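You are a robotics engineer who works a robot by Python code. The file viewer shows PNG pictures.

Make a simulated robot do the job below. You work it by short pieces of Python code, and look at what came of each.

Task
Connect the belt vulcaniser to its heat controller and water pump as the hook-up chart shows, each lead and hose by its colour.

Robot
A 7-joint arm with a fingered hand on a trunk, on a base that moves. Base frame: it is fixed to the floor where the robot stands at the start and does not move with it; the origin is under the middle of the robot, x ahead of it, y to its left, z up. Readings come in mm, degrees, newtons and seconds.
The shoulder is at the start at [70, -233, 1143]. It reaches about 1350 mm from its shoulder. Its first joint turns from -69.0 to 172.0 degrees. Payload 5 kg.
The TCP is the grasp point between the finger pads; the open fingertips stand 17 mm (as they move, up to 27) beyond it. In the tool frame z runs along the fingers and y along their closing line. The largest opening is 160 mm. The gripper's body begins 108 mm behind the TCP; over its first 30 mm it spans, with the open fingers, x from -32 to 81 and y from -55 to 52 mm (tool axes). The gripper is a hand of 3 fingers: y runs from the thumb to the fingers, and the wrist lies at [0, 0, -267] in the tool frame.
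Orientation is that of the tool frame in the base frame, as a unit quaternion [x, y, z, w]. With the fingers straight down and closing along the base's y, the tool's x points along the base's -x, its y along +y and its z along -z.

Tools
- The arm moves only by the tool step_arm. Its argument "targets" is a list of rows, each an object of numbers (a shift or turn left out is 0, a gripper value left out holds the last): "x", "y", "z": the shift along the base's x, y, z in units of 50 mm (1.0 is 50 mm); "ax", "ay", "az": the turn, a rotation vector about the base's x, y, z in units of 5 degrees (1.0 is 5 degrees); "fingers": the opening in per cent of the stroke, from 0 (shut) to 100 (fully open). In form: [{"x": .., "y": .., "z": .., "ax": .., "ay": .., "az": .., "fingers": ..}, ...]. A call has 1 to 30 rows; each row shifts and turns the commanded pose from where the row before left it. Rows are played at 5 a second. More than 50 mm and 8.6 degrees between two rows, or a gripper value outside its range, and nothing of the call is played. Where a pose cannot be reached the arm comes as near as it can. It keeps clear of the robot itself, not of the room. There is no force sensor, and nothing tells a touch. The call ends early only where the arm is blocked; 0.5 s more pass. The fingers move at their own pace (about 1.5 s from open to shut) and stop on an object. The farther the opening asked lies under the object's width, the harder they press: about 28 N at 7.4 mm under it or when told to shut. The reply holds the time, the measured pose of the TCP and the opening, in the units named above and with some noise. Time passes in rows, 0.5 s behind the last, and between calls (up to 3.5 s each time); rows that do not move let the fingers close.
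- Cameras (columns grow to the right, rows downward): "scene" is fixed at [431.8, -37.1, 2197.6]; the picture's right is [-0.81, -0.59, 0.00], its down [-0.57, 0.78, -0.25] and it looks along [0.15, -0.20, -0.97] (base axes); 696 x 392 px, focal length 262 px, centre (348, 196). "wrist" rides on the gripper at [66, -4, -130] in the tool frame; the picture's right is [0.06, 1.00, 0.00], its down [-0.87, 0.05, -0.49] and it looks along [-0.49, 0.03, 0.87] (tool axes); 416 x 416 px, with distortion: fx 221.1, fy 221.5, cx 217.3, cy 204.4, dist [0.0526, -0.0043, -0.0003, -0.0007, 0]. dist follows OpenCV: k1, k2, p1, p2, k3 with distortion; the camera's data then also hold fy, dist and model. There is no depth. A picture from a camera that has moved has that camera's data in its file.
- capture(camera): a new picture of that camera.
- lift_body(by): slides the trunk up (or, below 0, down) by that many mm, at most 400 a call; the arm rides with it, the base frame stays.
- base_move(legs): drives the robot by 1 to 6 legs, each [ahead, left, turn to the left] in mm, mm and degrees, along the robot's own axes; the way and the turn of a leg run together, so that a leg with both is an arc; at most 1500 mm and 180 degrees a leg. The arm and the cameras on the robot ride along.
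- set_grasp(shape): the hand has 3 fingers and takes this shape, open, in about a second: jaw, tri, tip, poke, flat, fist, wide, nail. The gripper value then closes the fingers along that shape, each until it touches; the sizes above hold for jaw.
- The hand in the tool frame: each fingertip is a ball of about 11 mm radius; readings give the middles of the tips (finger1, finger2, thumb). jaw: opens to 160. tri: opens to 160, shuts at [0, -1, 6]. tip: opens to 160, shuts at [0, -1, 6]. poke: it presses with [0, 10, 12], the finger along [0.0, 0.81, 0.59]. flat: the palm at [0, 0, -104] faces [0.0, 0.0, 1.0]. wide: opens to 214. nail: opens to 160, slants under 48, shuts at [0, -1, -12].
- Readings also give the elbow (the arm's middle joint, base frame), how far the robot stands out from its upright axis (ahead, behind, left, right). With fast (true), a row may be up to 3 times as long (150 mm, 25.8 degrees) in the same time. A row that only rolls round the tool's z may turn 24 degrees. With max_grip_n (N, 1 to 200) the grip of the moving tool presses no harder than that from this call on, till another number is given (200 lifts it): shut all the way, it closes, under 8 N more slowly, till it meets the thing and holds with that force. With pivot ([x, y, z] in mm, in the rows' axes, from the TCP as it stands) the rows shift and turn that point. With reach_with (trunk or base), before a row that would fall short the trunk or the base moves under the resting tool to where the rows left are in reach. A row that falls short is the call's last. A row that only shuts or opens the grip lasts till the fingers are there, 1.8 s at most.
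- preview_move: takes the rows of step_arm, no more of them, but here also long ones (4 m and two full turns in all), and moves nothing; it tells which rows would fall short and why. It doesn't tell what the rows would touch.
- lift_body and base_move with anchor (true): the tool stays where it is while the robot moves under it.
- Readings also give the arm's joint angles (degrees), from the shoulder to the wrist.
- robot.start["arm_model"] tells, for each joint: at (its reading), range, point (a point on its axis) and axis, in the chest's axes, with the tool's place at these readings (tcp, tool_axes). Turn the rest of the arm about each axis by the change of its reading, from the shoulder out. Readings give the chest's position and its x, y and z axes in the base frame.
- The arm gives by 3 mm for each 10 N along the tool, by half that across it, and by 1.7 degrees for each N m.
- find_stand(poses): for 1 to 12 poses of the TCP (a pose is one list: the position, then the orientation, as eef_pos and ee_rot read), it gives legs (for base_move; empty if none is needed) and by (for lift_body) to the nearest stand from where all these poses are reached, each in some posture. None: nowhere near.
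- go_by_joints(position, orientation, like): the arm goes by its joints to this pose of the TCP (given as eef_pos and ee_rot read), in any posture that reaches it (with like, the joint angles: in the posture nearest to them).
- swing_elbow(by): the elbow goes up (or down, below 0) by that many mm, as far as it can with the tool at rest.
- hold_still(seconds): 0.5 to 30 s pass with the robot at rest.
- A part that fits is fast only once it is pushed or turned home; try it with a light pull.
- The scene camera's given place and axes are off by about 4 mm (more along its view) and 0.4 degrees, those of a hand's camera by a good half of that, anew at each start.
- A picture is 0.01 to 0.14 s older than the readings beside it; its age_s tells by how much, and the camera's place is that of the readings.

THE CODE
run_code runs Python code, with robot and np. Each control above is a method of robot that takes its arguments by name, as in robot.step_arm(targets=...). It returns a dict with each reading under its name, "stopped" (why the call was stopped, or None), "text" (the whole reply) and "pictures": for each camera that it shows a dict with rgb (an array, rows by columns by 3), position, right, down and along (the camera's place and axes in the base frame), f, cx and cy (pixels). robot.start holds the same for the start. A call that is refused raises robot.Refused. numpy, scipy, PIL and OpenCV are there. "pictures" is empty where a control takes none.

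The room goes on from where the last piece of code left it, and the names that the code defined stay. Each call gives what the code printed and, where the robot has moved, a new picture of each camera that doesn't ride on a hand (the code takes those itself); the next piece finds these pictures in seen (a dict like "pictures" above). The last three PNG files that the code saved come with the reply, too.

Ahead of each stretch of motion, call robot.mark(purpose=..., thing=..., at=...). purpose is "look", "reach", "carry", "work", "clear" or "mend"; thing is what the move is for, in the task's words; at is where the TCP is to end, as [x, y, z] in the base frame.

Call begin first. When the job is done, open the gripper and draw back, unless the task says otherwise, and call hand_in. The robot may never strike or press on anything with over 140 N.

Request:
begin()

```text
The code runs in /workdir/runs/start0.
time_s: 0.0
eef_pos: [613.9, -433.5, 1290.4]
ee_rot: [0.0, 1.0, 0.0, 0.0]
grip_width: 159.8
shape: jaw
fingertips: [[15.3, 89.3, 7.5], [-15.0, 89.6, 6.8], [-0.2, -92.3, 5.2]]
joint angles: [-8.8, 146.9, 24.1, 100.3, -83.1, 55.8, 31.5]
elbow: [177.9, -526.4, 1609.7]
trunk travel left (down, up): [-533.0, 407.0]
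robot x, y, heading: [0.9, 1.0, 0.1]
stands out: [674.0, 280.0, 280.0, 633.0]
chest position: [2.5, -4.4, 1143.9]
chest axes: [[1.0, 0.0, -0.0027], [0.0, 1.0, 0.0044], [0.0027, -0.0044, 1.0]]
at 0 s; pictures: scene
```

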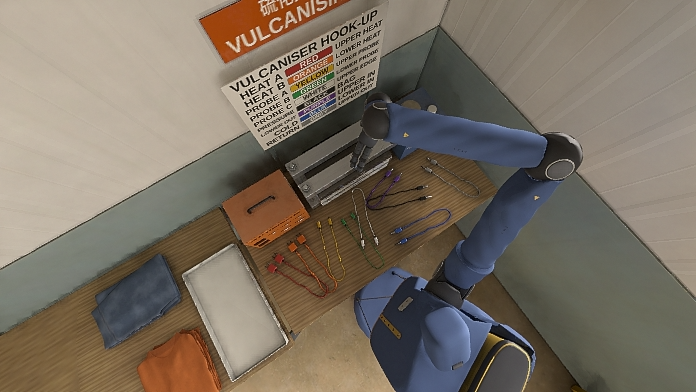

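```python
import numpy as np, cv2
from PIL import Image
s=robot.start
for k,v in s.items():
    if k!='pictures': print(k, v)
p=s['pictures']['scene']
print({k:v for k,v in p.items() if k!='rgb'})
im=Image.fromarray(p['rgb']); im.resize((696*2,392*2),Image.LANCZOS).save('scene.png')
im.crop((200,0,500,320)).resize((1200,1280),Image.LANCZOS).save('scene_crop.png')
w=robot.capture(camera='wrist')
print(w.keys())
pw=w['pictures']['wrist']
print({k:v for k,v in pw.items() if k!='rgb'})
Image.fromarray(pw['rgb']).resize((1248,1248),Image.LANCZOS).save('w.png')
```

```text
stopped None
text time_s: 0.0
eef_pos: [613.9, -433.5, 1290.4]
ee_rot: [0.0, 1.0, 0.0, 0.0]
grip_width: 159.8
shape: jaw
fingertips: [[15.3, 89.3, 7.5], [-15.0, 89.6, 6.8], [-0.2, -92.3, 5.2]]
joint angles: [-8.8, 146.9, 24.1, 100.3, -83.1, 55.8, 31.5]
elbow: [177.9, -526.4, 1609.7]
trunk travel left (down, up): [-533.0, 407.0]
robot x, y, heading: [0.9, 1.0, 0.1]
stands out: [674.0, 280.0, 280.0, 633.0]
chest position: [2.5, -4.4, 1143.9]
chest axes: [[1.0, 0.0, -0.0027], [0.0, 1.0, 0.0044], [0.0027, -0.0044, 1.0]]
time_s 0.0
eef_pos [613.9, -433.5, 1290.4]
ee_rot [0.0, 1.0, 0.0, 0.0]
grip_width 159.8
shape jaw
fingertips [[15.3, 89.3, 7.5], [-15.0, 89.6, 6.8], [-0.2, -92.3, 5.2]]
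joint angles [-8.8, 146.9, 24.1, 100.3, -83.1, 55.8, 31.5]
elbow [177.9, -526.4, 1609.7]
trunk travel left (down, up) [-533.0, 407.0]
robot x, y, heading [0.9, 1.0, 0.1]
stands out [674.0, 280.0, 280.0, 633.0]
chest position [2.5, -4.4, 1143.9]
chest axes [[1.0, 0.0, -0.0027], [0.0, 1.0, 0.0044], [0.0027, -0.0044, 1.0]]
arm_model {'at': [-8.75, 146.87, 24.07, 100.27, -83.1, 55.75, 31.48], 'range': [[-66.0, 170.0], [-23.0, 147.0], [-147.0, 147.0], [2.0, 144.0], [-84.0, 84.0], [-115.0, 115.0], [-172.0, 172.0]], 'point': [[66.9, -140.3, 1.3], [66.9, -228.2, 1.7], [88.0, -319.7, 141.6], [172.5, -520.3, 471.2], [564.7, -354.4, 474.1], [605.6, -421.2, 421.8], [605.8, -421.7, 366.8]], 'axis': [[0.0, -1.0, 0.0044], [-0.9888, 0.0007, 0.1495], [0.1252, -0.543, 0.8304], [-0.3286, 0.767, 0.5511], [0.29, -0.4734, 0.8318], [0.8529, 0.5221, -0.0002], [0.0046, -0.0079, -1.0]], 'slides': [False, False, False, False, False, False, False], 'tcp': [606.8, -423.3, 155.1], 'tool_axes': [[-1.0, 0.0, -0.0046], [0.0, 1.0, -0.0079], [0.0046, -0.0079, -1.0]]}
{'position': array([ 431.8,  -37.1, 2197.6]), 'right': array([-0.8104, -0.5859,  0.    ]), 'down': array([-0.5671,  0.7844, -0.2512]), 'along': array([ 0.1472, -0.2036, -0.9679]), 'f': 261.7, 'cx': 348.0, 'cy': 196.0, 'age_s': 0.11}
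dict_keys(['stopped', 'text', 'taken', 'pictures'])
{'position': array([ 547.3, -440. , 1419.9]), 'right': array([-6.180e-02,  9.981e-01,  3.000e-04]), 'down': array([0.8688, 0.0537, 0.4923]), 'along': array([ 0.4914,  0.0307, -0.8704]), 'f': 221.1, 'cx': 217.3, 'cy': 204.4, 'fy': 221.5, 'dist': array([ 0.0526, -0.0043, -0.0003, -0.0007,  0.    ]), 'model': 'radial', 'age_s': 0.025}
at 0 s; pictures: scene.png, scene_crop.png, w.png
```

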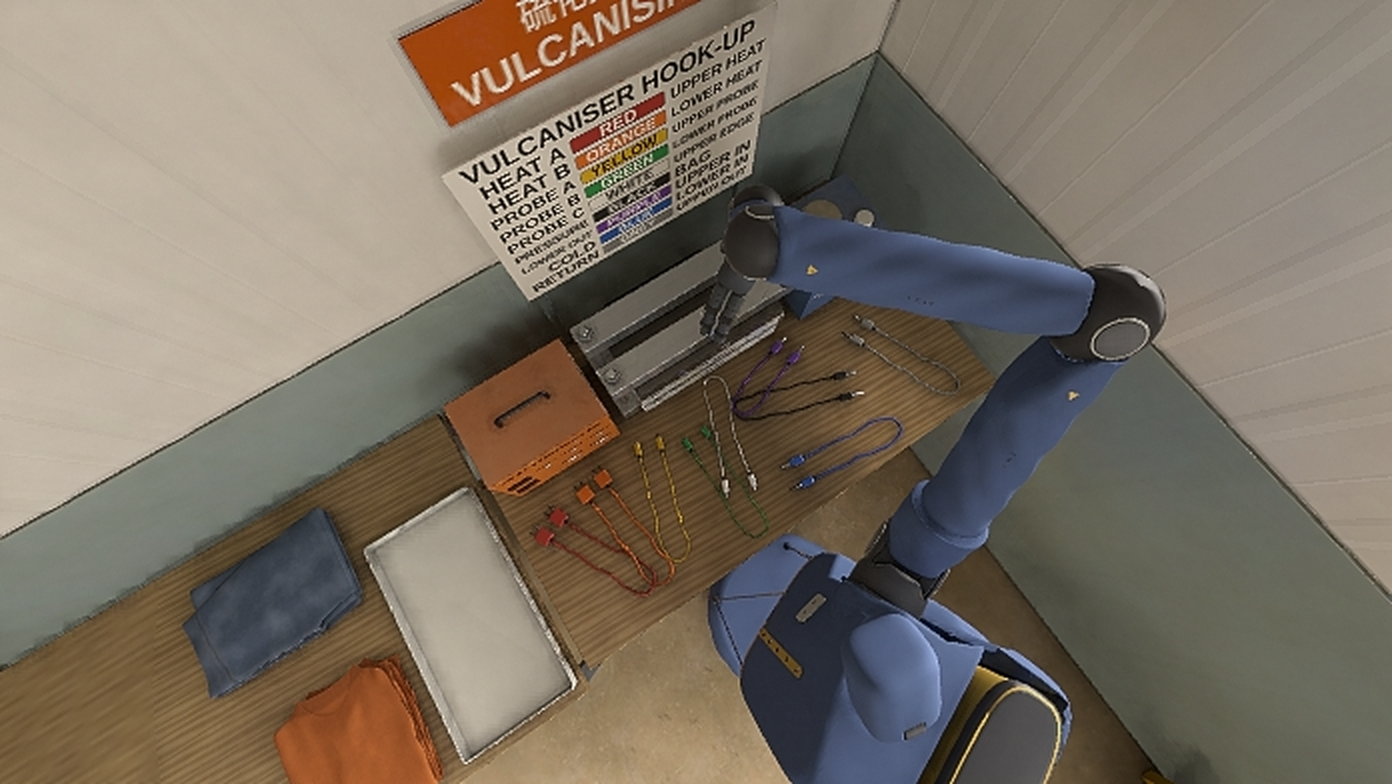

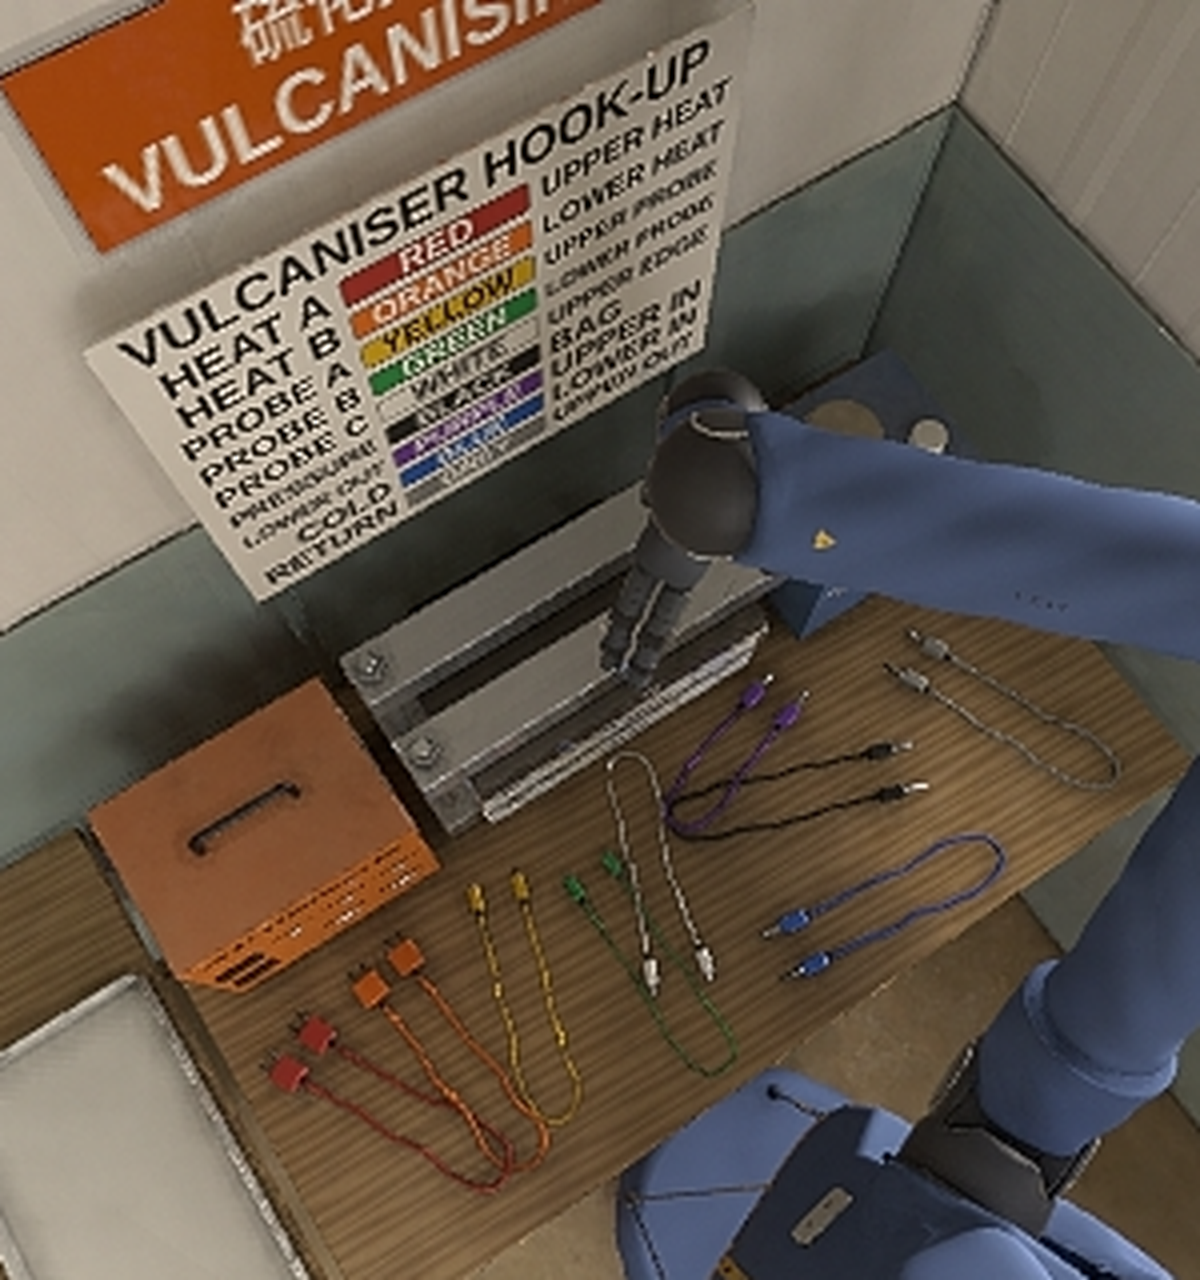

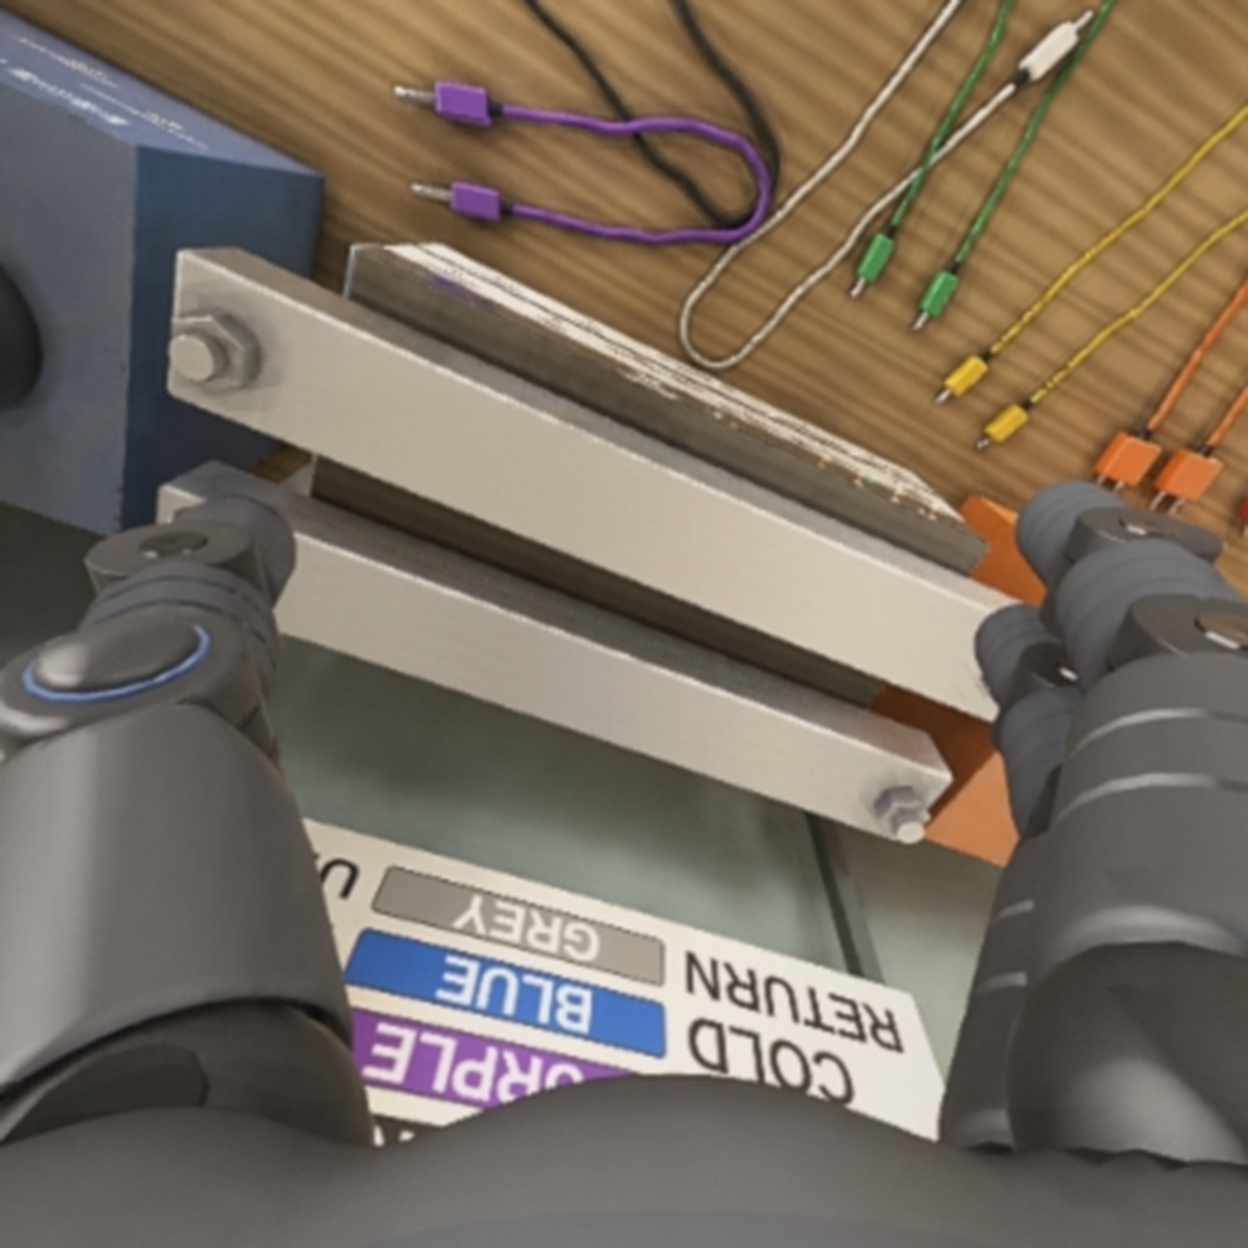

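```python
import time
from scipy.spatial.transform import Rotation as R
def cap(cam,n=1):
    ims=[]
    for i in range(n):
        p=robot.capture(camera=cam)['pictures'][cam]
        ims.append(p['rgb'].astype(np.float32))
    p=dict(p); p['rgb']=np.mean(ims,0).clip(0,255).astype(np.uint8); p['f32']=np.mean(ims,0)
    return p
t=time.time()
S0=cap('scene',8); W0=cap('wrist',4)
print(time.time()-t)
print(robot.capture(camera='wrist')['text'])
def show(p,name,box=None,k=3,rot=False):
    im=Image.fromarray(p['rgb'])
    if box: im=im.crop(box)
    im=im.resize((int(im.width*k),int(im.height*k)),Image.BICUBIC)
    if rot: im=im.rotate(180)
    im.save(name)
show(S0,'a.png',(215,0,400,160),7)
show(S0,'b.png',(215,130,505,320),5)
def ray(p,u,v):
    if 'dist' in p and p.get('dist') is not None:
        K=np.array([[p['f'],0,p['cx']],[0,p['fy'],p['cy']],[0,0,1.]])
        x,y=cv2.undistortPoints(np.array([[[u,v]]],float),K,np.array(p['dist'],float))[0,0]
    else:
        x=(u-p['cx'])/p['f'];y=(v-p['cy'])/p['f']
    d=np.array(p['along'])+x*np.array(p['right'])+y*np.array(p['down'])
    return np.array(p['position'],float),d/np.linalg.norm(d)
def onz(p,u,v,z):
    o,d=ray(p,u,v); return o+d*(z-o[2])/d[2]
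def proj(p,P):
    P=np.atleast_2d(P)-np.array(p['position'])
    X=P@np.array(p['right']);Y=P@np.array(p['down']);Z=P@np.array(p['along'])
    x=X/Z;y=Y/Z
    if 'dist' in p and p.get('dist') is not None:
        k1,k2,p1,p2,k3=p['dist'];r2=x*x+y*y
        g=1+k1*r2+k2*r2**2+k3*r2**3
        x,y=x*g+2*p1*x*y+p2*(r2+2*x*x), y*g+p1*(r2+2*y*y)+2*p2*x*y
        return np.stack([p['cx']+p['f']*x,p['cy']+p['fy']*y],-1)
    return np.stack([p['cx']+p['f']*x,p['cy']+p['f']*y],-1)
def tri(obs):
    A=np.zeros((3,3));b=np.zeros(3);rs=[]
    for p,u,v in obs:
        o,d=ray(p,u,v);M=np.eye(3)-np.outer(d,d);A+=M;b+=M@o;rs.append((o,d))
    X=np.linalg.solve(A,b)
    return X,[float(np.linalg.norm(np.cross(X-o,d))) for o,d in rs]
def sc(x,y): return (200+x/4-0.5,y/4-0.5)
def wc(x,y): return (x/3-0.5,y/3-0.5)
for n,a,b in [('purple1',(753,694),(476,200)),('purple2',(789,714),(462,102)),('green1',(611,861),(875,257)),('green2',(574,886),(938,294)),('yel1',(520,883),(965,377)),('yel2',(476,896),(1005,424)),('or1',(404,953),(1127,459)),('or2',(369,988),(1188,474)),('nut',(426,747),(1020,640)),('nut2',(371,664),(905,822)),('white',(652,972),(1048,52))]:
    print(n,tri([(S0,*sc(*a)),(W0,*wc(*b))]))
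```

```text
6.33142614364624
taken
purple1 (array([ 538.83597585, -580.74833598,  781.87084669]), [4.38017138166819, 4.380171381667957])
purple2 (array([ 480.30162617, -581.09235676,  797.32474621]), [4.9841117044391945, 4.984111704439121])
green1 (array([ 558.91879475, -259.60773577,  804.87271436]), [4.896513131759225, 4.89651313175922])
green2 (array([ 580.88853285, -202.37680984,  804.99640638]), [3.2592755895222174, 3.2592755895220855])
yel1 (array([ 642.11105401, -162.51020233,  808.41947677]), [2.6082080019467293, 2.608208001946746])
yel2 (array([ 679.88549501, -114.09130291,  806.33503057]), [2.2898541957368606, 2.289854195736582])
or1 (array([707.01122703,   1.5539411 , 812.14441855]), [4.8539103513255935, 4.853910351325718])
or2 (array([717.79269294,  63.87058535, 808.56944833]), [3.6118959134564146, 3.6118959134562703])
nut (array([ 771.19069451, -196.8955217 , 1059.2614613 ]), [14.945972164562878, 14.945972164562995])
nut2 (array([ 892.32040816, -240.64655271, 1081.3143117 ]), [1.7474542076758985, 1.747454207675844])
white (array([ 431.14561059, -170.8889069 ,  807.22732625]), [2.9415445674809324, 2.941544567480917])
at 0 s; pictures: a.png, b.png
```

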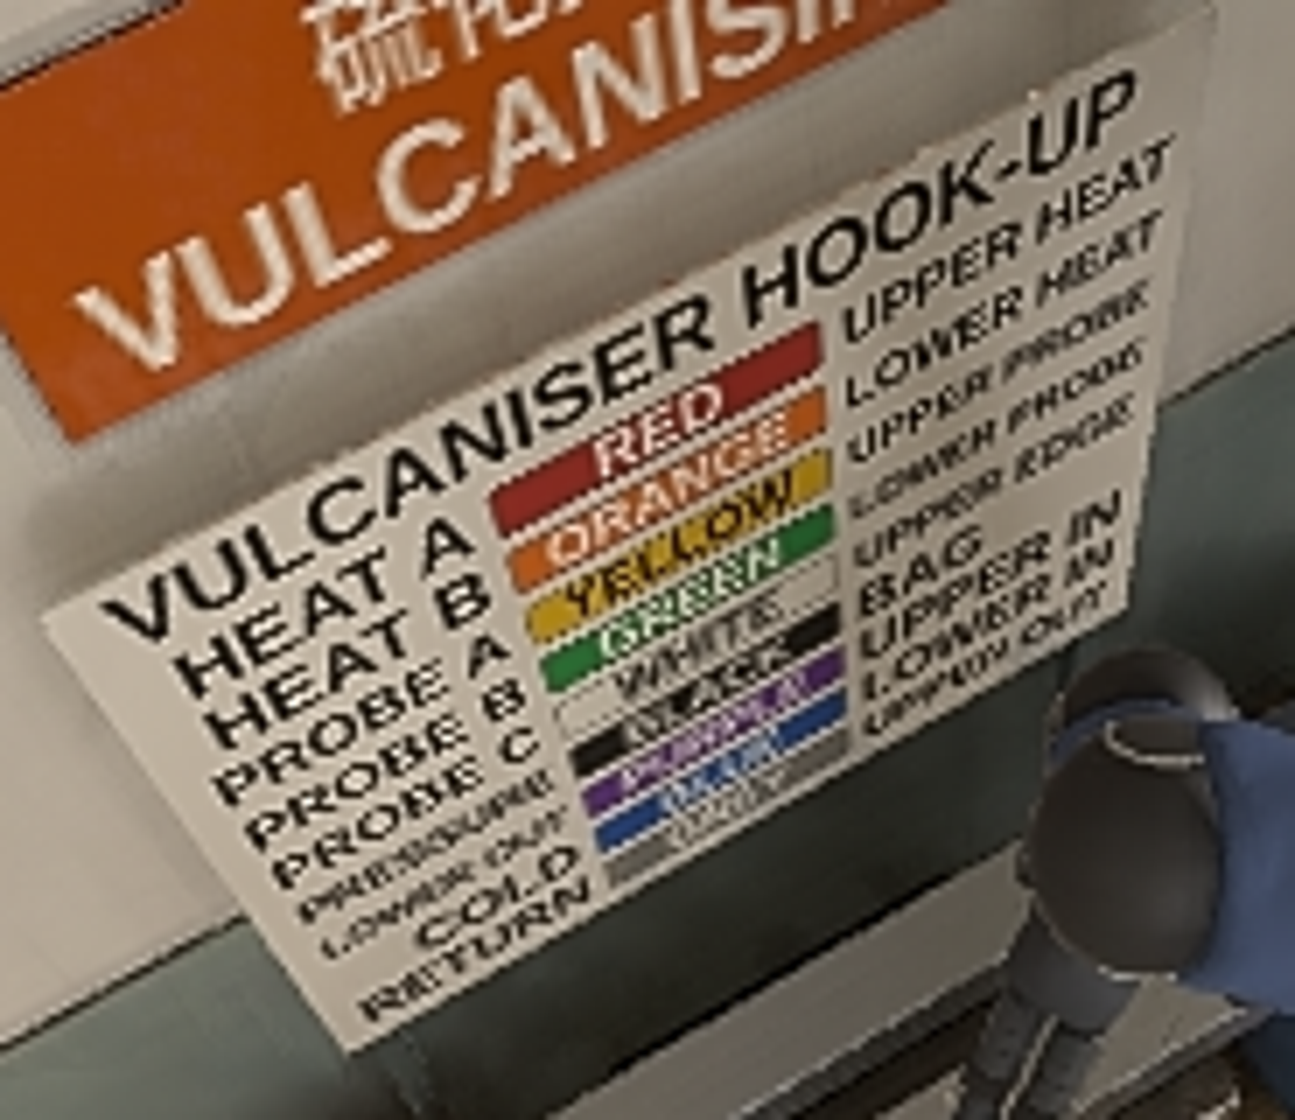

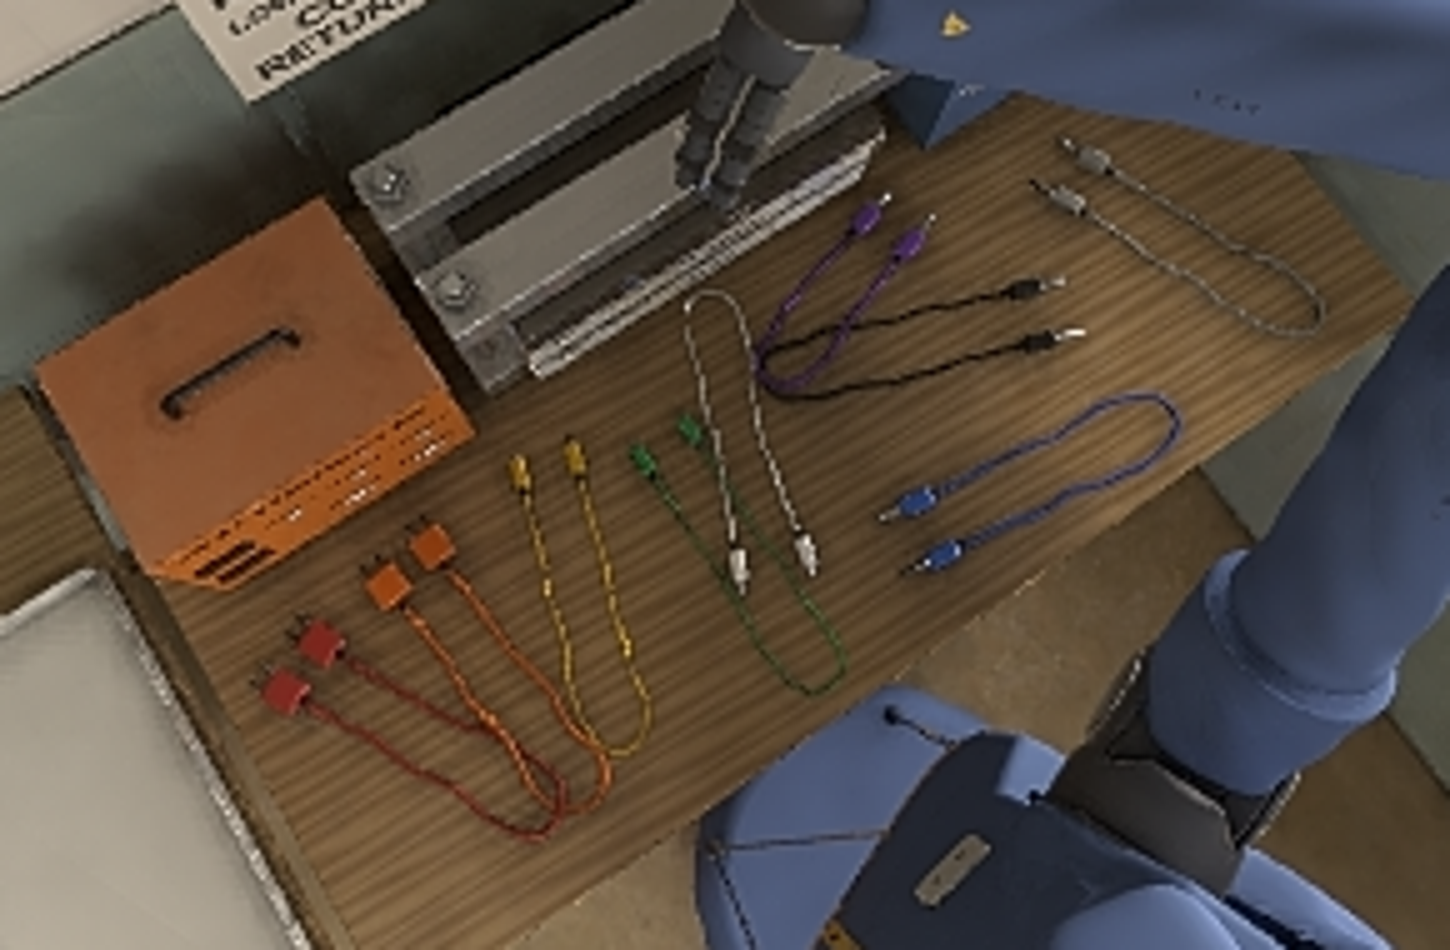

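```python
np.set_printoptions(precision=1,suppress=True,linewidth=160)
def bc(x,y): return (215+x/5-0.5,130+y/5-0.5)
for n,a in [('edge1',(490,945)),('edge2',(1410,295)),('ctrl bl',(222,589)),('ctrl br',(473,432)),('vul bl',(541,380)),('vul br',(865,178)),('pump bl',(927,148)),('pump b2',(1010,95)),('bench left',(350,940)),('bench left2',(180,610)),('bench right',(1295,152))]:
    print(n,onz(S0,*bc(*a),800))
for z in (950,1000,1020,1050):
  print(z,[onz(S0,*bc(*a),z) for a in [(150,572),(424,396),(324,197),(37,371)]])
# ortho view
def ortho(p,z,x0,x1,y0,y1,res=1.0,Rm=np.eye(3),O=np.zeros(3)):
    xs=np.arange(x1,x0,-res);ys=np.arange(y1,y0,-res)
    X,Y=np.meshgrid(xs,ys,indexing='ij')
    P=np.stack([X.ravel(),Y.ravel(),np.full(X.size,z)],-1)@Rm.T+O
    uv=proj(p,P).reshape(X.shape+(2,)).astype(np.float32)
    return cv2.remap(p['rgb'],uv[...,0],uv[...,1],cv2.INTER_CUBIC)
o=ortho(S0,805,100,1200,-1100,500,1.0)
o=o.copy()
for x in range(100,1201,100):
    cv2.line(o,(0,1200-x),(1600,1200-x),(255,255,255),1);cv2.putText(o,str(x),(2,1200-x-2),0,0.5,(255,255,0),1)
for y in range(-1100,501,100):
    cv2.line(o,(500-y,0),(500-y,1100),(255,255,255),1);cv2.putText(o,str(y),(500-y+2,14),0,0.5,(255,255,0),1)
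Image.fromarray(o).save('o.png')
```

```text
edge1 [421.1 275.8 800. ]
edge2 [   0.6 -849.7  800. ]
ctrl bl [860.4 168.5 800. ]
ctrl br [ 749.7 -117.6  800. ]
vul bl [ 725.  -206.6  800. ]
vul br [ 568.6 -610.1  800. ]
pump bl [ 531.4 -682.2  800. ]
pump b2 [ 489.4 -793.8  800. ]
bench left [535.6 353.  800. ]
bench left2 [881.9 210.7 800. ]
bench right [ 187.4 -924.8  800. ]
950 [array([879.6, 174.2, 950. ]), array([ 776.1, -109. ,  950. ]), array([ 986.4, -210.6,  950. ]), array([1098.3,   93.1,  950. ])]
1000 [array([ 861.6,  165.7, 1000. ]), array([ 762.3, -106.1, 1000. ]), array([ 964.1, -203.7, 1000. ]), array([1071.6,   87.9, 1000. ])]
1020 [array([ 854.5,  162.3, 1020. ]), array([ 756.8, -105. , 1020. ]), array([ 955.2, -200.9, 1020. ]), array([1060.9,   85.8, 1020. ])]
1050 [array([ 843.7,  157.2, 1050. ]), array([ 748.5, -103.3, 1050. ]), array([ 941.9, -196.7, 1050. ]), array([1044.9,   82.7, 1050. ])]
at 0 s; pictures: o.png
```

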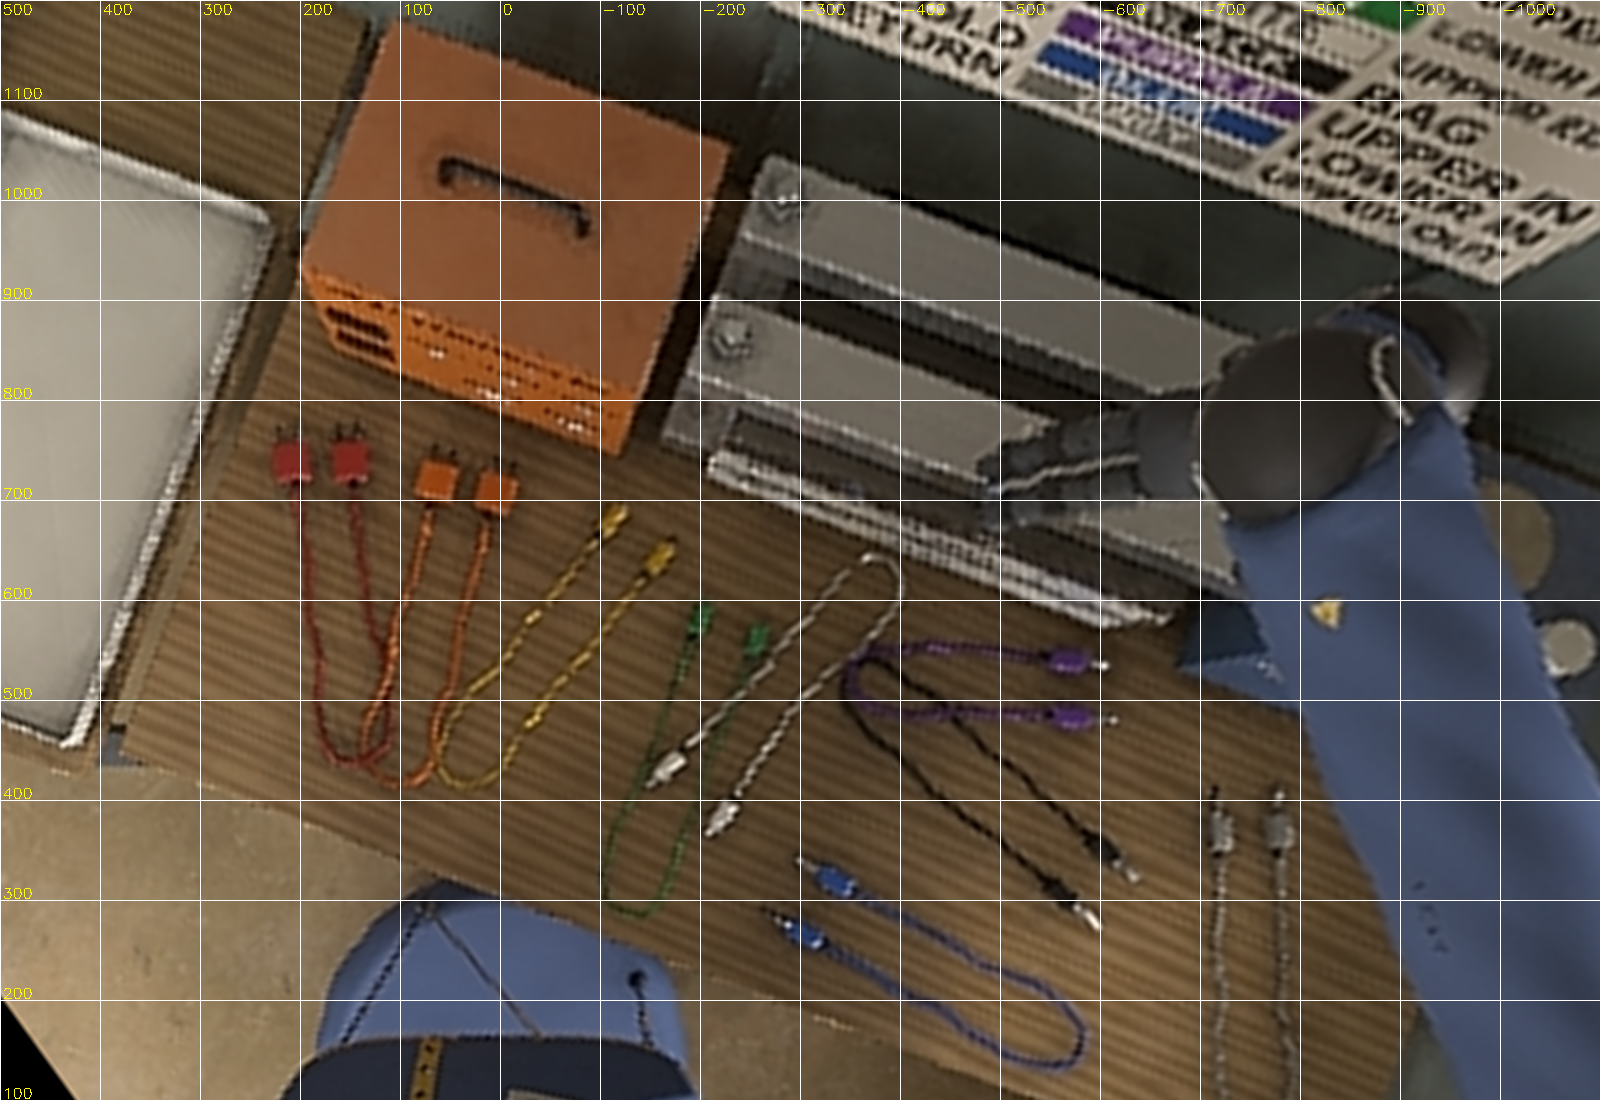

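```python
from scipy.optimize import least_squares
AM=robot.start['arm_model']
q0=np.array(AM['at']);PT=np.array(AM['point']);AX=np.array(AM['axis']);AX/=np.linalg.norm(AX,axis=1)[:,None]
RNG=np.array(AM['range']);T0=np.array(AM['tcp']);R0=np.array(AM['tool_axes']).T
def rod(a,t):
    K=np.array([[0,-a[2],a[1]],[a[2],0,-a[0]],[-a[1],a[0],0]]);return np.eye(3)+np.sin(t)*K+(1-np.cos(t))*K@K
def fk(q,full=False):
    Rm=np.eye(3);t=np.zeros(3);pts=[];axs=[]
    for i in range(7):
        pts.append(Rm@PT[i]+t);axs.append(Rm@AX[i])
        Ri=rod(AX[i],np.radians(q[i]-q0[i]));t=t+Rm@(PT[i]-Ri@PT[i]);Rm=Rm@Ri
    if full: return Rm@T0+t,Rm@R0,np.array(pts),np.array(axs)
    return Rm@T0+t,Rm@R0
YAW=-20.8
def Rz(a): return R.from_euler('z',a,degrees=True).as_matrix()
def Ry(a): return R.from_euler('y',a,degrees=True).as_matrix()
def Rx(a): return R.from_euler('x',a,degrees=True).as_matrix()
RD=np.diag([-1.,1,-1])
def ori(yaw,pitch,roll=0): return Rz(yaw)@Rx(roll)@Ry(-pitch)@RD
RB=Rz(YAW)
def B(u,v,z): return RB@np.array([u,v,z],float)
def toB(P): return np.array(P)@RB
def ik(P,Rt,chest,qi,w=0.02,mid=0.0):
    q=np.array(qi,float);P=np.array(P)-chest
    c=RNG.mean(1);h=(RNG[:,1]-RNG[:,0])/2
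    for it in range(80):
        p,Rm,pts,axs=fk(q,True)
        e=np.r_[(P-p)/300,R.from_matrix(Rt@Rm.T).as_rotvec()]
        J=np.vstack([np.cross(axs,p-pts).T/300,axs.T])
        Ji=J.T@np.linalg.inv(J@J.T+1e-4*np.eye(6))
        g=-((q-c)/h)**5*0.15
        dq=Ji@e+(np.eye(7)-Ji@J)@g*(1 if it<70 else 0)
        dq*=min(1,0.3/(np.abs(dq).max()+1e-9))
        q=np.clip(q+np.degrees(dq),RNG[:,0],RNG[:,1])
    p,Rm=fk(q)
    return q,np.linalg.norm(P-p)+np.degrees(R.from_matrix(Rt@Rm.T).magnitude())*3,np.min(np.minimum(q-RNG[:,0],RNG[:,1]-q))
plugs={'red1':(738,208,8),'red2':(738,150,2),'or1':(718,63,-15),'yel1':(680,-113,-42),'gr2':(560,-257,-15),'wh1':(432,-168,130),'wh2':(385,-222,135),'pu1':(540,-567,-97),'pu2':(483,-572,-92),'bk1':(350,-600,-130),'bk2':(308,-558,-130),'bl1':(320,-335,60),'bl2':(265,-303,60),'gy1':(368,-720,5),'gy2':(370,-778,0)}
for n,v in [('sC',400),('sV1',50),('sV2',-350),('sP',-620)]:
    P=B(720,v,880);plugs[n]=(P[0],P[1],YAW)
for dz in (0,200,380):
  print('dz',dz)
  for n,(x,y,a) in plugs.items():
    q,e,m=ik([x,y,810 if n[0]!='s' else 880],ori(a,25),np.array([2.5,-4.4,1143.9+dz]),[0,90,20,100,-40,40,31-a])
    print(n,q,round(e,1),round(m,1))
```

```text
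dz 0
red1 [-66.  147.   71.4 115.1 -70.4 -17.3 102.3] 438.8 0.0
red2 [-66.  147.   70.4 116.1 -72.  -16.8 105.7] 380.0 0.0
or1 [-66.  147.   69.4 119.  -78.5 -14.7 122.6] 313.2 0.0
yel1 [-66.  147.   64.9 123.4 -84.   -9.7 142.3] 151.2 0.0
gr2 [-51.8 144.1  38.9 144.  -60.  -25.3 112.6] 26.5 0.0
wh1 [-49.5 135.2  34.3 139.5 -36.3  19.7 -45.6] 0.0 4.5
wh2 [-44.1 129.9  27.5 143.5 -39.9  20.2 -55.2] 0.0 0.5
pu1 [-38.7 133.3  13.2 126.6 -67.5  -1.5 155.8] 0.0 13.7
pu2 [-32.8 131.    6.9 134.2 -66.2  -7.1 153.4] 0.0 9.8
bk1 [-21.8 125.8  -6.4 137.2 -69.9   3.4 172. ] 29.7 0.0
bk2 [-23.7 131.8  -8.2 144.  -62.8   1.6 172. ] 57.9 0.0
bl1 [-50.3  67.1  60.4 144.  -81.4   6.3  -7.9] 175.8 0.0
bl2 [-56.8  59.1  68.7 144.  -82.9   8.4  -8.3] 260.5 0.0
gy1 [-62.   54.7  78.7 126.1 -84.   -4.3  -3.8] 0.1 0.0
gy2 [-61.6  55.3  79.1 119.6 -84.   -5.5  -5.1] 0.2 0.0
sC [-66.  147.   73.7 104.9 -81.9  -7.6 118.3] 395.3 0.0
sV1 [-52.2 147.   49.8 129.5 -65.5  -9.7 110.2] 3.8 0.0
sV2 [-35.7  86.3  48.5 133.3 -84.  -15.1  60.1] 46.3 0.0
sP [-66.   67.7  84.7 113.  -84.  -10.5  19.7] 17.2 0.0
dz 200
red1 [-66.  147.   58.7 115.6 -59.7 -32.3 104.6] 577.8 0.0
red2 [-66.  147.   57.  115.9 -60.3 -31.7 108. ] 523.2 0.0
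or1 [-66.  147.   55.2 117.9 -66.5 -29.8 126.2] 461.4 0.0
yel1 [-66.  147.   48.9 119.8 -69.5 -24.5 145.9] 312.5 0.0
gr2 [  85.4   46.4 -118.5  134.4  -73.8  -48.4  102.4] 0.0 9.6
wh1 [-66.  147.   21.6 130.1 -17.9   4.7 -54.1] 34.6 0.0
wh2 [ 69.6  62.5 -97.6 132.5 -67.2  -0.6 -69.3] 0.0 11.5
pu1 [-64.6 133.5  18.3 117.9 -58.7 -15.4 158.4] 0.0 1.4
pu2 [-62.5 130.2  14.1 124.7 -57.7 -22.9 155.5] 0.0 3.5
bk1 [-59.6 113.9  15.4 126.9 -70.1 -15.  172. ] 33.2 0.0
bk2 [-62.5 116.3  15.2 133.4 -69.  -18.2 172. ] 57.3 0.0
bl1 [-47.   62.6  20.2 144.  -63.3 -22.6 -34.1] 5.8 0.0
bl2 [-52.1  56.4  21.3 144.  -64.6 -27.7 -36.3] 73.1 0.0
gy1 [-50.1  45.6  53.1 117.2 -72.1 -18.8 -21.4] 0.0 11.9
gy2 [-49.   46.6  54.7 111.3 -72.  -18.4 -21.5] 0.0 12.0
sC [-66.  147.   60.8 106.6 -69.5 -19.2 123.7] 498.2 0.0
sV1 [-66.  147.   43.  124.1 -57.4 -28.  109.7] 83.4 0.0
sV2 [-29.5  82.8  14.6 127.6 -64.7 -33.4  47.6] 0.0 16.4
sP [-45.8  58.3  53.6 108.3 -73.7 -24.2   6.4] 0.0 10.3
dz 380
red1 [-66.  147.   49.9 114.6 -51.6 -45.6 105.4] 753.5 0.0
red2 [-66.  147.   48.1 114.4 -51.5 -44.7 108.5] 703.7 0.0
or1 [-66.  147.   46.1 115.5 -58.2 -42.7 128.1] 648.9 0.0
yel1 [-66.  147.   39.6 115.1 -59.1 -35.9 147.2] 513.8 0.0
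gr2 [ 10.1  44.8 -42.9 117.8 -59.5 -71.   36.7] 0.0 24.5
wh1 [ 50.8  51.2 -91.4 112.8 -61.   -9.7 -77.6] 0.0 23.0
wh2 [ 47.5  56.8 -90.2 115.9 -62.  -10.3 -85.1] 0.0 22.0
pu1 [  61.7   60.  -102.1  100.6  -76.5  -36.6  143.1] 0.0 7.5
pu2 [ 55.   64.9 -97.3 107.4 -75.8 -42.8 139.3] 0.0 8.2
bk1 [ 48.2  71.4 -93.4 109.6 -78.9 -31.1 172. ] 2.2 0.0
bk2 [ 43.5  70.6 -91.2 115.3 -81.3 -34.4 172. ] 23.8 0.0
bl1 [-39.   57.2  -4.4 126.4 -44.7 -27.6 -58.1] 0.0 17.6
bl2 [-46.   47.1   1.9 129.9 -48.3 -32.6 -64.6] 0.0 14.1
gy1 [-39.5  36.4  38.6 102.7 -60.9 -25.6 -42.8] 0.0 23.1
gy2 [-37.9  38.   40.5  97.2 -60.8 -24.6 -41.9] 0.0 23.2
sC [-66.  147.   51.5 105.9 -60.3 -30.2 127. ] 649.5 0.0
sV1 [-66.  147.   32.4 117.2 -42.  -38.5 107.2] 307.1 0.0
sV2 [-16.6  70.4 -11.1 115.4 -46.  -42.6  25.1] 0.0 28.6
sP [-33.9  47.9  36.8  97.3 -60.1 -31.7 -13.4] 0.0 23.9
at 0 s; pictures: none, as the robot has not moved
```

```python
def ikj(P,Rt,qi,fix=None,n=30):
    q=np.array(qi,float)
    for it in range(n):
        p,Rm,pts,axs=fk(q,True)
        E=Rt@Rm.T
        e=np.r_[(P-p)/300,cv2.Rodrigues(E)[0].ravel()]
        if np.abs(e).max()<1e-4: return q,True
        J=np.vstack([np.cross(axs,p-pts).T/300,axs.T])
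        if fix is not None: J[:,fix]=0
        dq=J.T@np.linalg.solve(J@J.T+1e-4*np.eye(6),e)
        dq*=min(1,0.5/(np.abs(dq).max()+1e-9))
        q=q+np.degrees(dq)
    return q,False
def marg(q): return np.min(np.minimum(q-RNG[:,0],RNG[:,1]-q))
def manifold(P,Rt,chest,head=0,seed=None):
    Pc=Rz(-head)@(np.array(P)-chest);Rc=Rz(-head)@Rt
    out=[]
    q,ok=ikj(Pc,Rc,seed if seed is not None else [10,50,-30,110,-50,-30,0],n=80)
    if not ok: return out
    for sg in (1,-1):
        qq=q.copy();prev=None
        for k in range(22):
            p,Rm,pts,axs=fk(qq,True)
            J=np.vstack([np.cross(axs,p-pts).T/300,axs.T]);nv=np.linalg.svd(J)[2][-1]
            if prev is None: nv=nv*np.sign(nv[0])*sg
            elif nv@prev<0: nv=-nv
            prev=nv
            qw=qq.copy();qw[6]=(qw[6]+180)%360-180
            out.append((marg(qw),qw,Rz(head)@pts[3]+chest))
            qq,ok=ikj(Pc,Rc,qq+nv*12)
            if not ok: break
    return out
def test(du,dv,head,dz,pitch=25,names=None):
    ch=B(du,dv,1143.9+dz)
    for n,(x,y,a) in plugs.items():
        if names and n not in names: continue
        m=manifold([x,y,810 if n[0]!='s' else 880],ori(a,pitch),ch,head)
        if not m: print(n,'none');continue
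        b=max(m,key=lambda t:t[0]);print(n,round(b[0]),b[1].round(),'elb',toB(b[2]).round(),sum(t[0]>0 for t in m))
t=time.time()
for st in [(0,0,0,250),(0,0,0,380),(-120,50,-20,250)]:
    print(st);test(*st)
print(time.time()-t)
```

```text
(0, 0, 0, 250)
red1 21 [  88.   -2. -120.   92.  -58.  -28.   85.] elb [ 650.   54. 1358.] 10
red2 25 [  89.    2. -121.   96.  -59.  -29.   91.] elb [ 665.   21. 1367.] 8
or1 18 [  90.    5. -124.  101.  -66.  -29.  112.] elb [ 676.   -7. 1380.] 7
yel1 13 [  96.   12. -134.  110.  -67.  -25.  140.] elb [ 694.  -78. 1428.] 5
gr2 14 [  82.   47. -121.  130.  -66.  -52.   95.] elb [ 658. -407. 1323.] 7
wh1 19 [  71.   55. -104.  125.  -60.   -3.  -66.] elb [ 610. -480. 1275.] 10
wh2 16 [ 62.  62. -94. 128. -67.  -4. -74.] elb [ 559. -542. 1254.] 10
pu1 8 [  93.   60. -130.  112.  -76.  -25.  152.] elb [ 595. -525. 1390.] 3
pu2 10 [  96.   64. -137.  120.  -74.  -31.  150.] elb [ 572. -555. 1401.] 4
bk1 -7 [  65.   78. -100.  121.  -89.  -24.  179.] elb [ 462. -649. 1328.] 0
bk2 0 [  97.   71. -143.  128.  -77.  -23. -172.] elb [ 521. -607. 1394.] 1
bl1 4 [  83.   91. -138.  140.  -23.  -24.  -40.] elb [ 352. -712. 1369.] 22
bl2 0 [-65.  99.  -6. 144.  -2. -30. -46.] elb [ 427. -676. 1399.] 19
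gy1 28 [-38. 117. -50. 116.  26.  -9.   9.] elb [ 474. -614. 1563.] 26
gy2 33 [-28. 113. -55. 111.  20.  -5.  12.] elb [ 434. -643. 1560.] 26
sC 19 [  97.   -2. -124.   88.  -65.  -15.  112.] elb [ 647.   57. 1446.] 7
sV1 17 [ 100.   32. -130.  120.  -61.  -33.  105.] elb [ 696. -276. 1460.] 6
sV2 20 [-23.  79.   4. 124. -61. -37.  41.] elb [ 335. -708. 1288.] 22
sP 36 [  79.  107. -108.  108.  -37.  -13.   16.] elb [ 216. -748. 1412.] 26
(0, 0, 0, 380)
red1 28 [ 37.   5. -63.  81. -54. -72.  19.] elb [ 480.  -82. 1087.] 31
red2 31 [ 31.   8. -55.  86. -51. -77.  14.] elb [ 447. -124. 1056.] 32
or1 28 [ 21.   7. -58.  91.  55. -87. -73.] elb [ 363. -149. 1009.] 38
yel1 19 [ 15.  21. -46. 102.   3. -96.  -7.] elb [ 359. -297. 1017.] 19
gr2 26 [ 27.  51. -65. 118. -57. -66.  50.] elb [ 465. -513. 1196.] 35
wh1 31 [  64.   50. -110.  113.  -50.   -6.  -75.] elb [ 611. -447. 1348.] 12
wh2 28 [  62.   56. -109.  116.  -52.   -7.  -83.] elb [ 581. -499. 1354.] 12
pu1 18 [  79.   55. -128.  101.  -66.  -29.  147.] elb [ 613. -489. 1440.] 8
pu2 17 [  78.   60. -130.  108.  -64.  -36.  144.] elb [ 588. -525. 1442.] 8
bk1 1 [ 39.  72. -81. 109. -82. -33. 171.] elb [ 459. -628. 1366.] 2
bk2 5 [ -26.   16.   17.  118.    1. -110.   28.] elb [  17. -421. 1028.] 13
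bl1 19 [-38.  42.   9. 125. -63. -31. -62.] elb [  64. -624. 1177.] 22
bl2 15 [-44.  33.  13. 129. -65. -35. -68.] elb [ -22. -587. 1163.] 23
gy1 39 [-27.  96. -47. 105.   9.  -9.  -2.] elb [ 378. -701. 1544.] 18
gy2 44 [-13.  95. -59. 100.   8.  -6.   2.] elb [ 365. -707. 1543.] 19
sC 22 [ 29.   2. -49.  84.   3. -93. -26.] elb [ 419.  -79. 1047.] 29
sV1 24 [  82.   35. -123.  111.  -58.  -43.   94.] elb [ 690. -298. 1445.] 10
sV2 29 [-19.  64.  -2. 115. -52. -45.  21.] elb [ 278. -677. 1278.] 23
sP 44 [  49.   96. -101.  100.  -15.  -12.   19.] elb [ 321. -724. 1539.] 24
(-120, 50, -20, 250)
red1 15 [ 63.  -8. -85.  71. -67. -45.  37.] elb [ 441.  -52. 1151.] 28
red2 17 [ 73.  -6. -99.  76. -63. -35.  53.] elb [ 479.  -79. 1228.] 31
or1 -31 [  32.  -21.  -22.   69. -115. -106.   47.] elb [250.  42. 973.] 0
yel1 19 [  90.    3. -123.   89.  -65.  -23.  110.] elb [ 512. -163. 1375.] 7
gr2 29 [  86.   32. -118.  111.  -52.  -37.   67.] elb [ 445. -441. 1344.] 10
wh1 27 [  88.   30. -120.  103.  -55.   16.  -78.] elb [ 457. -420. 1359.] 8
wh2 26 [  88.   35. -120.  107.  -58.   15.  -86.] elb [ 430. -470. 1360.] 8
pu1 13 [  91.   33. -126.   85.  -71.  -15.  132.] elb [ 442. -451. 1385.] 5
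pu2 14 [  95.   37. -133.   95.  -66.  -18.  132.] elb [ 422. -484. 1416.] 5
bk1 8 [  93.   45. -130.   98.  -76.  -10.  164.] elb [ 374. -548. 1399.] 4
bk2 2 [  89.   48. -124.  105.  -82.  -14.  169.] elb [ 352. -570. 1372.] 2
bl1 22 [ 40.  67. -65. 122. -58. -12. -39.] elb [ 133. -678. 1213.] 16
bl2 16 [ 21.  66. -46. 128. -63. -17. -39.] elb [  74. -678. 1170.] 16
gy1 46 [ 69.  78. -97.  96. -38.  -3. -10.] elb [ 102. -716. 1337.] 19
gy2 46 [ 69.  77. -97.  90. -38.  -1.  -9.] elb [ 108. -714. 1335.] 19
sC 10 [  81.  -13. -101.   62.  -71.  -27.   74.] elb [ 479.   -6. 1307.] 31
sV1 27 [  93.   19. -118.   98.  -57.  -24.   77.] elb [ 495. -319. 1412.] 9
sV2 34 [  89.   57. -113.  101.  -48.  -21.   39.] elb [ 290. -626. 1381.] 14
sP 39 [  85.   70. -108.   84.  -43.   -5.   14.] elb [ 180. -690. 1368.] 18
1.8904881477355957
at 0 s; pictures: none, as the robot has not moved
```

```python
def s2(x,y): return (x/2-0.5,y/2-0.5)
for a in [(912,450),(990,560),(1140,765)]: print('floor/wall',toB(onz(S0,*s2(*a),0)))
for a in [(1295,152),(1410,295)]: print('bench right',toB(onz(S0,*bc(*a),800)))
for z in (1060,1080):
  print('beam',z,[toB(onz(W0,*wc(*a),z)) for a in [(178,252),(168,395),(985,625),(160,487),(950,778),(925,825)]])
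print('vul front',[toB(onz(W0,*wc(*a),800)) for a in [(432,243),(900,465)]])
print('pump',[toB(onz(W0,*wc(*a),800)) for a in [(324,178),(10,15)]])
for z in (950,1000,1050): print(z,toB(onz(W0,*wc(137,147),z)),toB(onz(W0,*wc(355,245),z)))
for n,(x,y,a) in plugs.items(): print(n,toB([x,y,0]),a-YAW)
for z in(1000,):
    for v in (300,0,-200,-500):
        for u in (520,560,600):
            m=manifold(B(u,v,950),ori(YAW,35),np.array([2.5,-4.4,1143.9+380]))
            b=max(m,key=lambda t:t[0]);print(u,v,round(b[0]),b[1].round(),'elb',toB(b[2]).round())
```

```text
floor/wall [ 187.4 -816.1    0. ]
floor/wall [-329.1 -795.7    0. ]
floor/wall [-1174.1  -776.9     0. ]
bench right [ 503.6 -798.   800. ]
bench right [ 302.3 -794.1  800. ]
beam 1060 [array([ 768.6, -412.6, 1060. ]), array([ 838.2, -412.2, 1060. ]), array([ 775.1,   58. , 1060. ]), array([ 891.6, -412.2, 1060. ]), array([ 887.9,  115.2, 1060. ]), array([ 934. ,  126.6, 1060. ])]
beam 1080 [array([ 763. , -401.7, 1080. ]), array([ 828.7, -401.3, 1080. ]), array([ 769.1,   42.7, 1080. ]), array([ 879.2, -401.3, 1080. ]), array([ 875.7,   96.8, 1080. ]), array([ 919.2,  107.5, 1080. ])]
vul front [array([ 748.8, -375. ,  800. ]), array([743.5,  73.3, 800. ])]
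pump [array([ 742.2, -459.3,  800. ]), array([ 742. , -661.9,  800. ])]
950 [ 754.9 -495.8  950. ] [ 750.1 -378.4  950. ]
1000 [ 745.6 -466.1 1000. ] [ 741.3 -361.2 1000. ]
1050 [ 736.4 -436.5 1050. ] [ 732.6 -344.  1050. ]
red1 [616.  456.5   0. ] 28.8
red2 [636.6 402.3   0. ] 22.8
or1 [648.8 313.9   0. ] 5.800000000000001
yel1 [675.8 135.8   0. ] -21.2
gr2 [614.8 -41.4   0. ] 5.800000000000001
wh1 [463.5  -3.6   0. ] 150.8
wh2 [438.7 -70.8   0. ] 155.8
pu1 [ 706.2 -338.3    0. ] -76.2
pu2 [ 654.6 -363.2    0. ] -71.2
bk1 [ 540.3 -436.6    0. ] -109.2
bk2 [ 486.1 -412.3    0. ] -109.2
bl1 [ 418.1 -199.5    0. ] 80.8
bl2 [ 355.3 -189.1    0. ] 80.8
gy1 [ 599.7 -542.4    0. ] 25.8
gy2 [ 622.2 -595.9    0. ] 20.8
sC [720. 400.   0.] 0.0
sV1 [720.  50.   0.] 0.0
sV2 [ 720. -350.    0.] 0.0
sP [ 720. -620.    0.] 0.0
520 300 5 [  33.   16.  -76.  115.    2. -110.    2.] elb [ 476. -198. 1068.]
560 300 7 [  31.   16.  -71.  113.   -1. -108.   -0.] elb [ 467. -205. 1062.]
600 300 10 [  32.   17.  -69.  111.    4. -105.   -7.] elb [ 477. -209. 1070.]
520 0 7 [ -13.   10.  -10.  137.  -77. -102.   19.] elb [  97. -315.  978.]
560 0 10 [-10.  12.  -9. 134. -72. -99.  14.] elb [ 132. -320.  977.]
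600 0 13 [ -7.  12.  -7. 131. -70. -97.  11.] elb [ 160. -313.  976.]
520 -200 1 [  60.   62. -111.  143.  -82.  -81.  108.] elb [ 548. -557. 1371.]
560 -200 4 [-30.   6.  19. 140. -36. -76. -42.] elb [ -54. -346. 1023.]
600 -200 8 [-19.   8.  25. 136. -73. -77. -10.] elb [  42. -332.  990.]
520 -500 14 [-46. 111. -51. 130.  49. -37.   8.] elb [ 468. -644. 1628.]
560 -500 16 [-42. 112. -49. 128.  41. -37.  15.] elb [ 467. -641. 1645.]
600 -500 18 [-47. 115. -43. 126.  37. -36.  22.] elb [ 496. -615. 1657.]
at 0 s; pictures: none, as the robot has not moved
```

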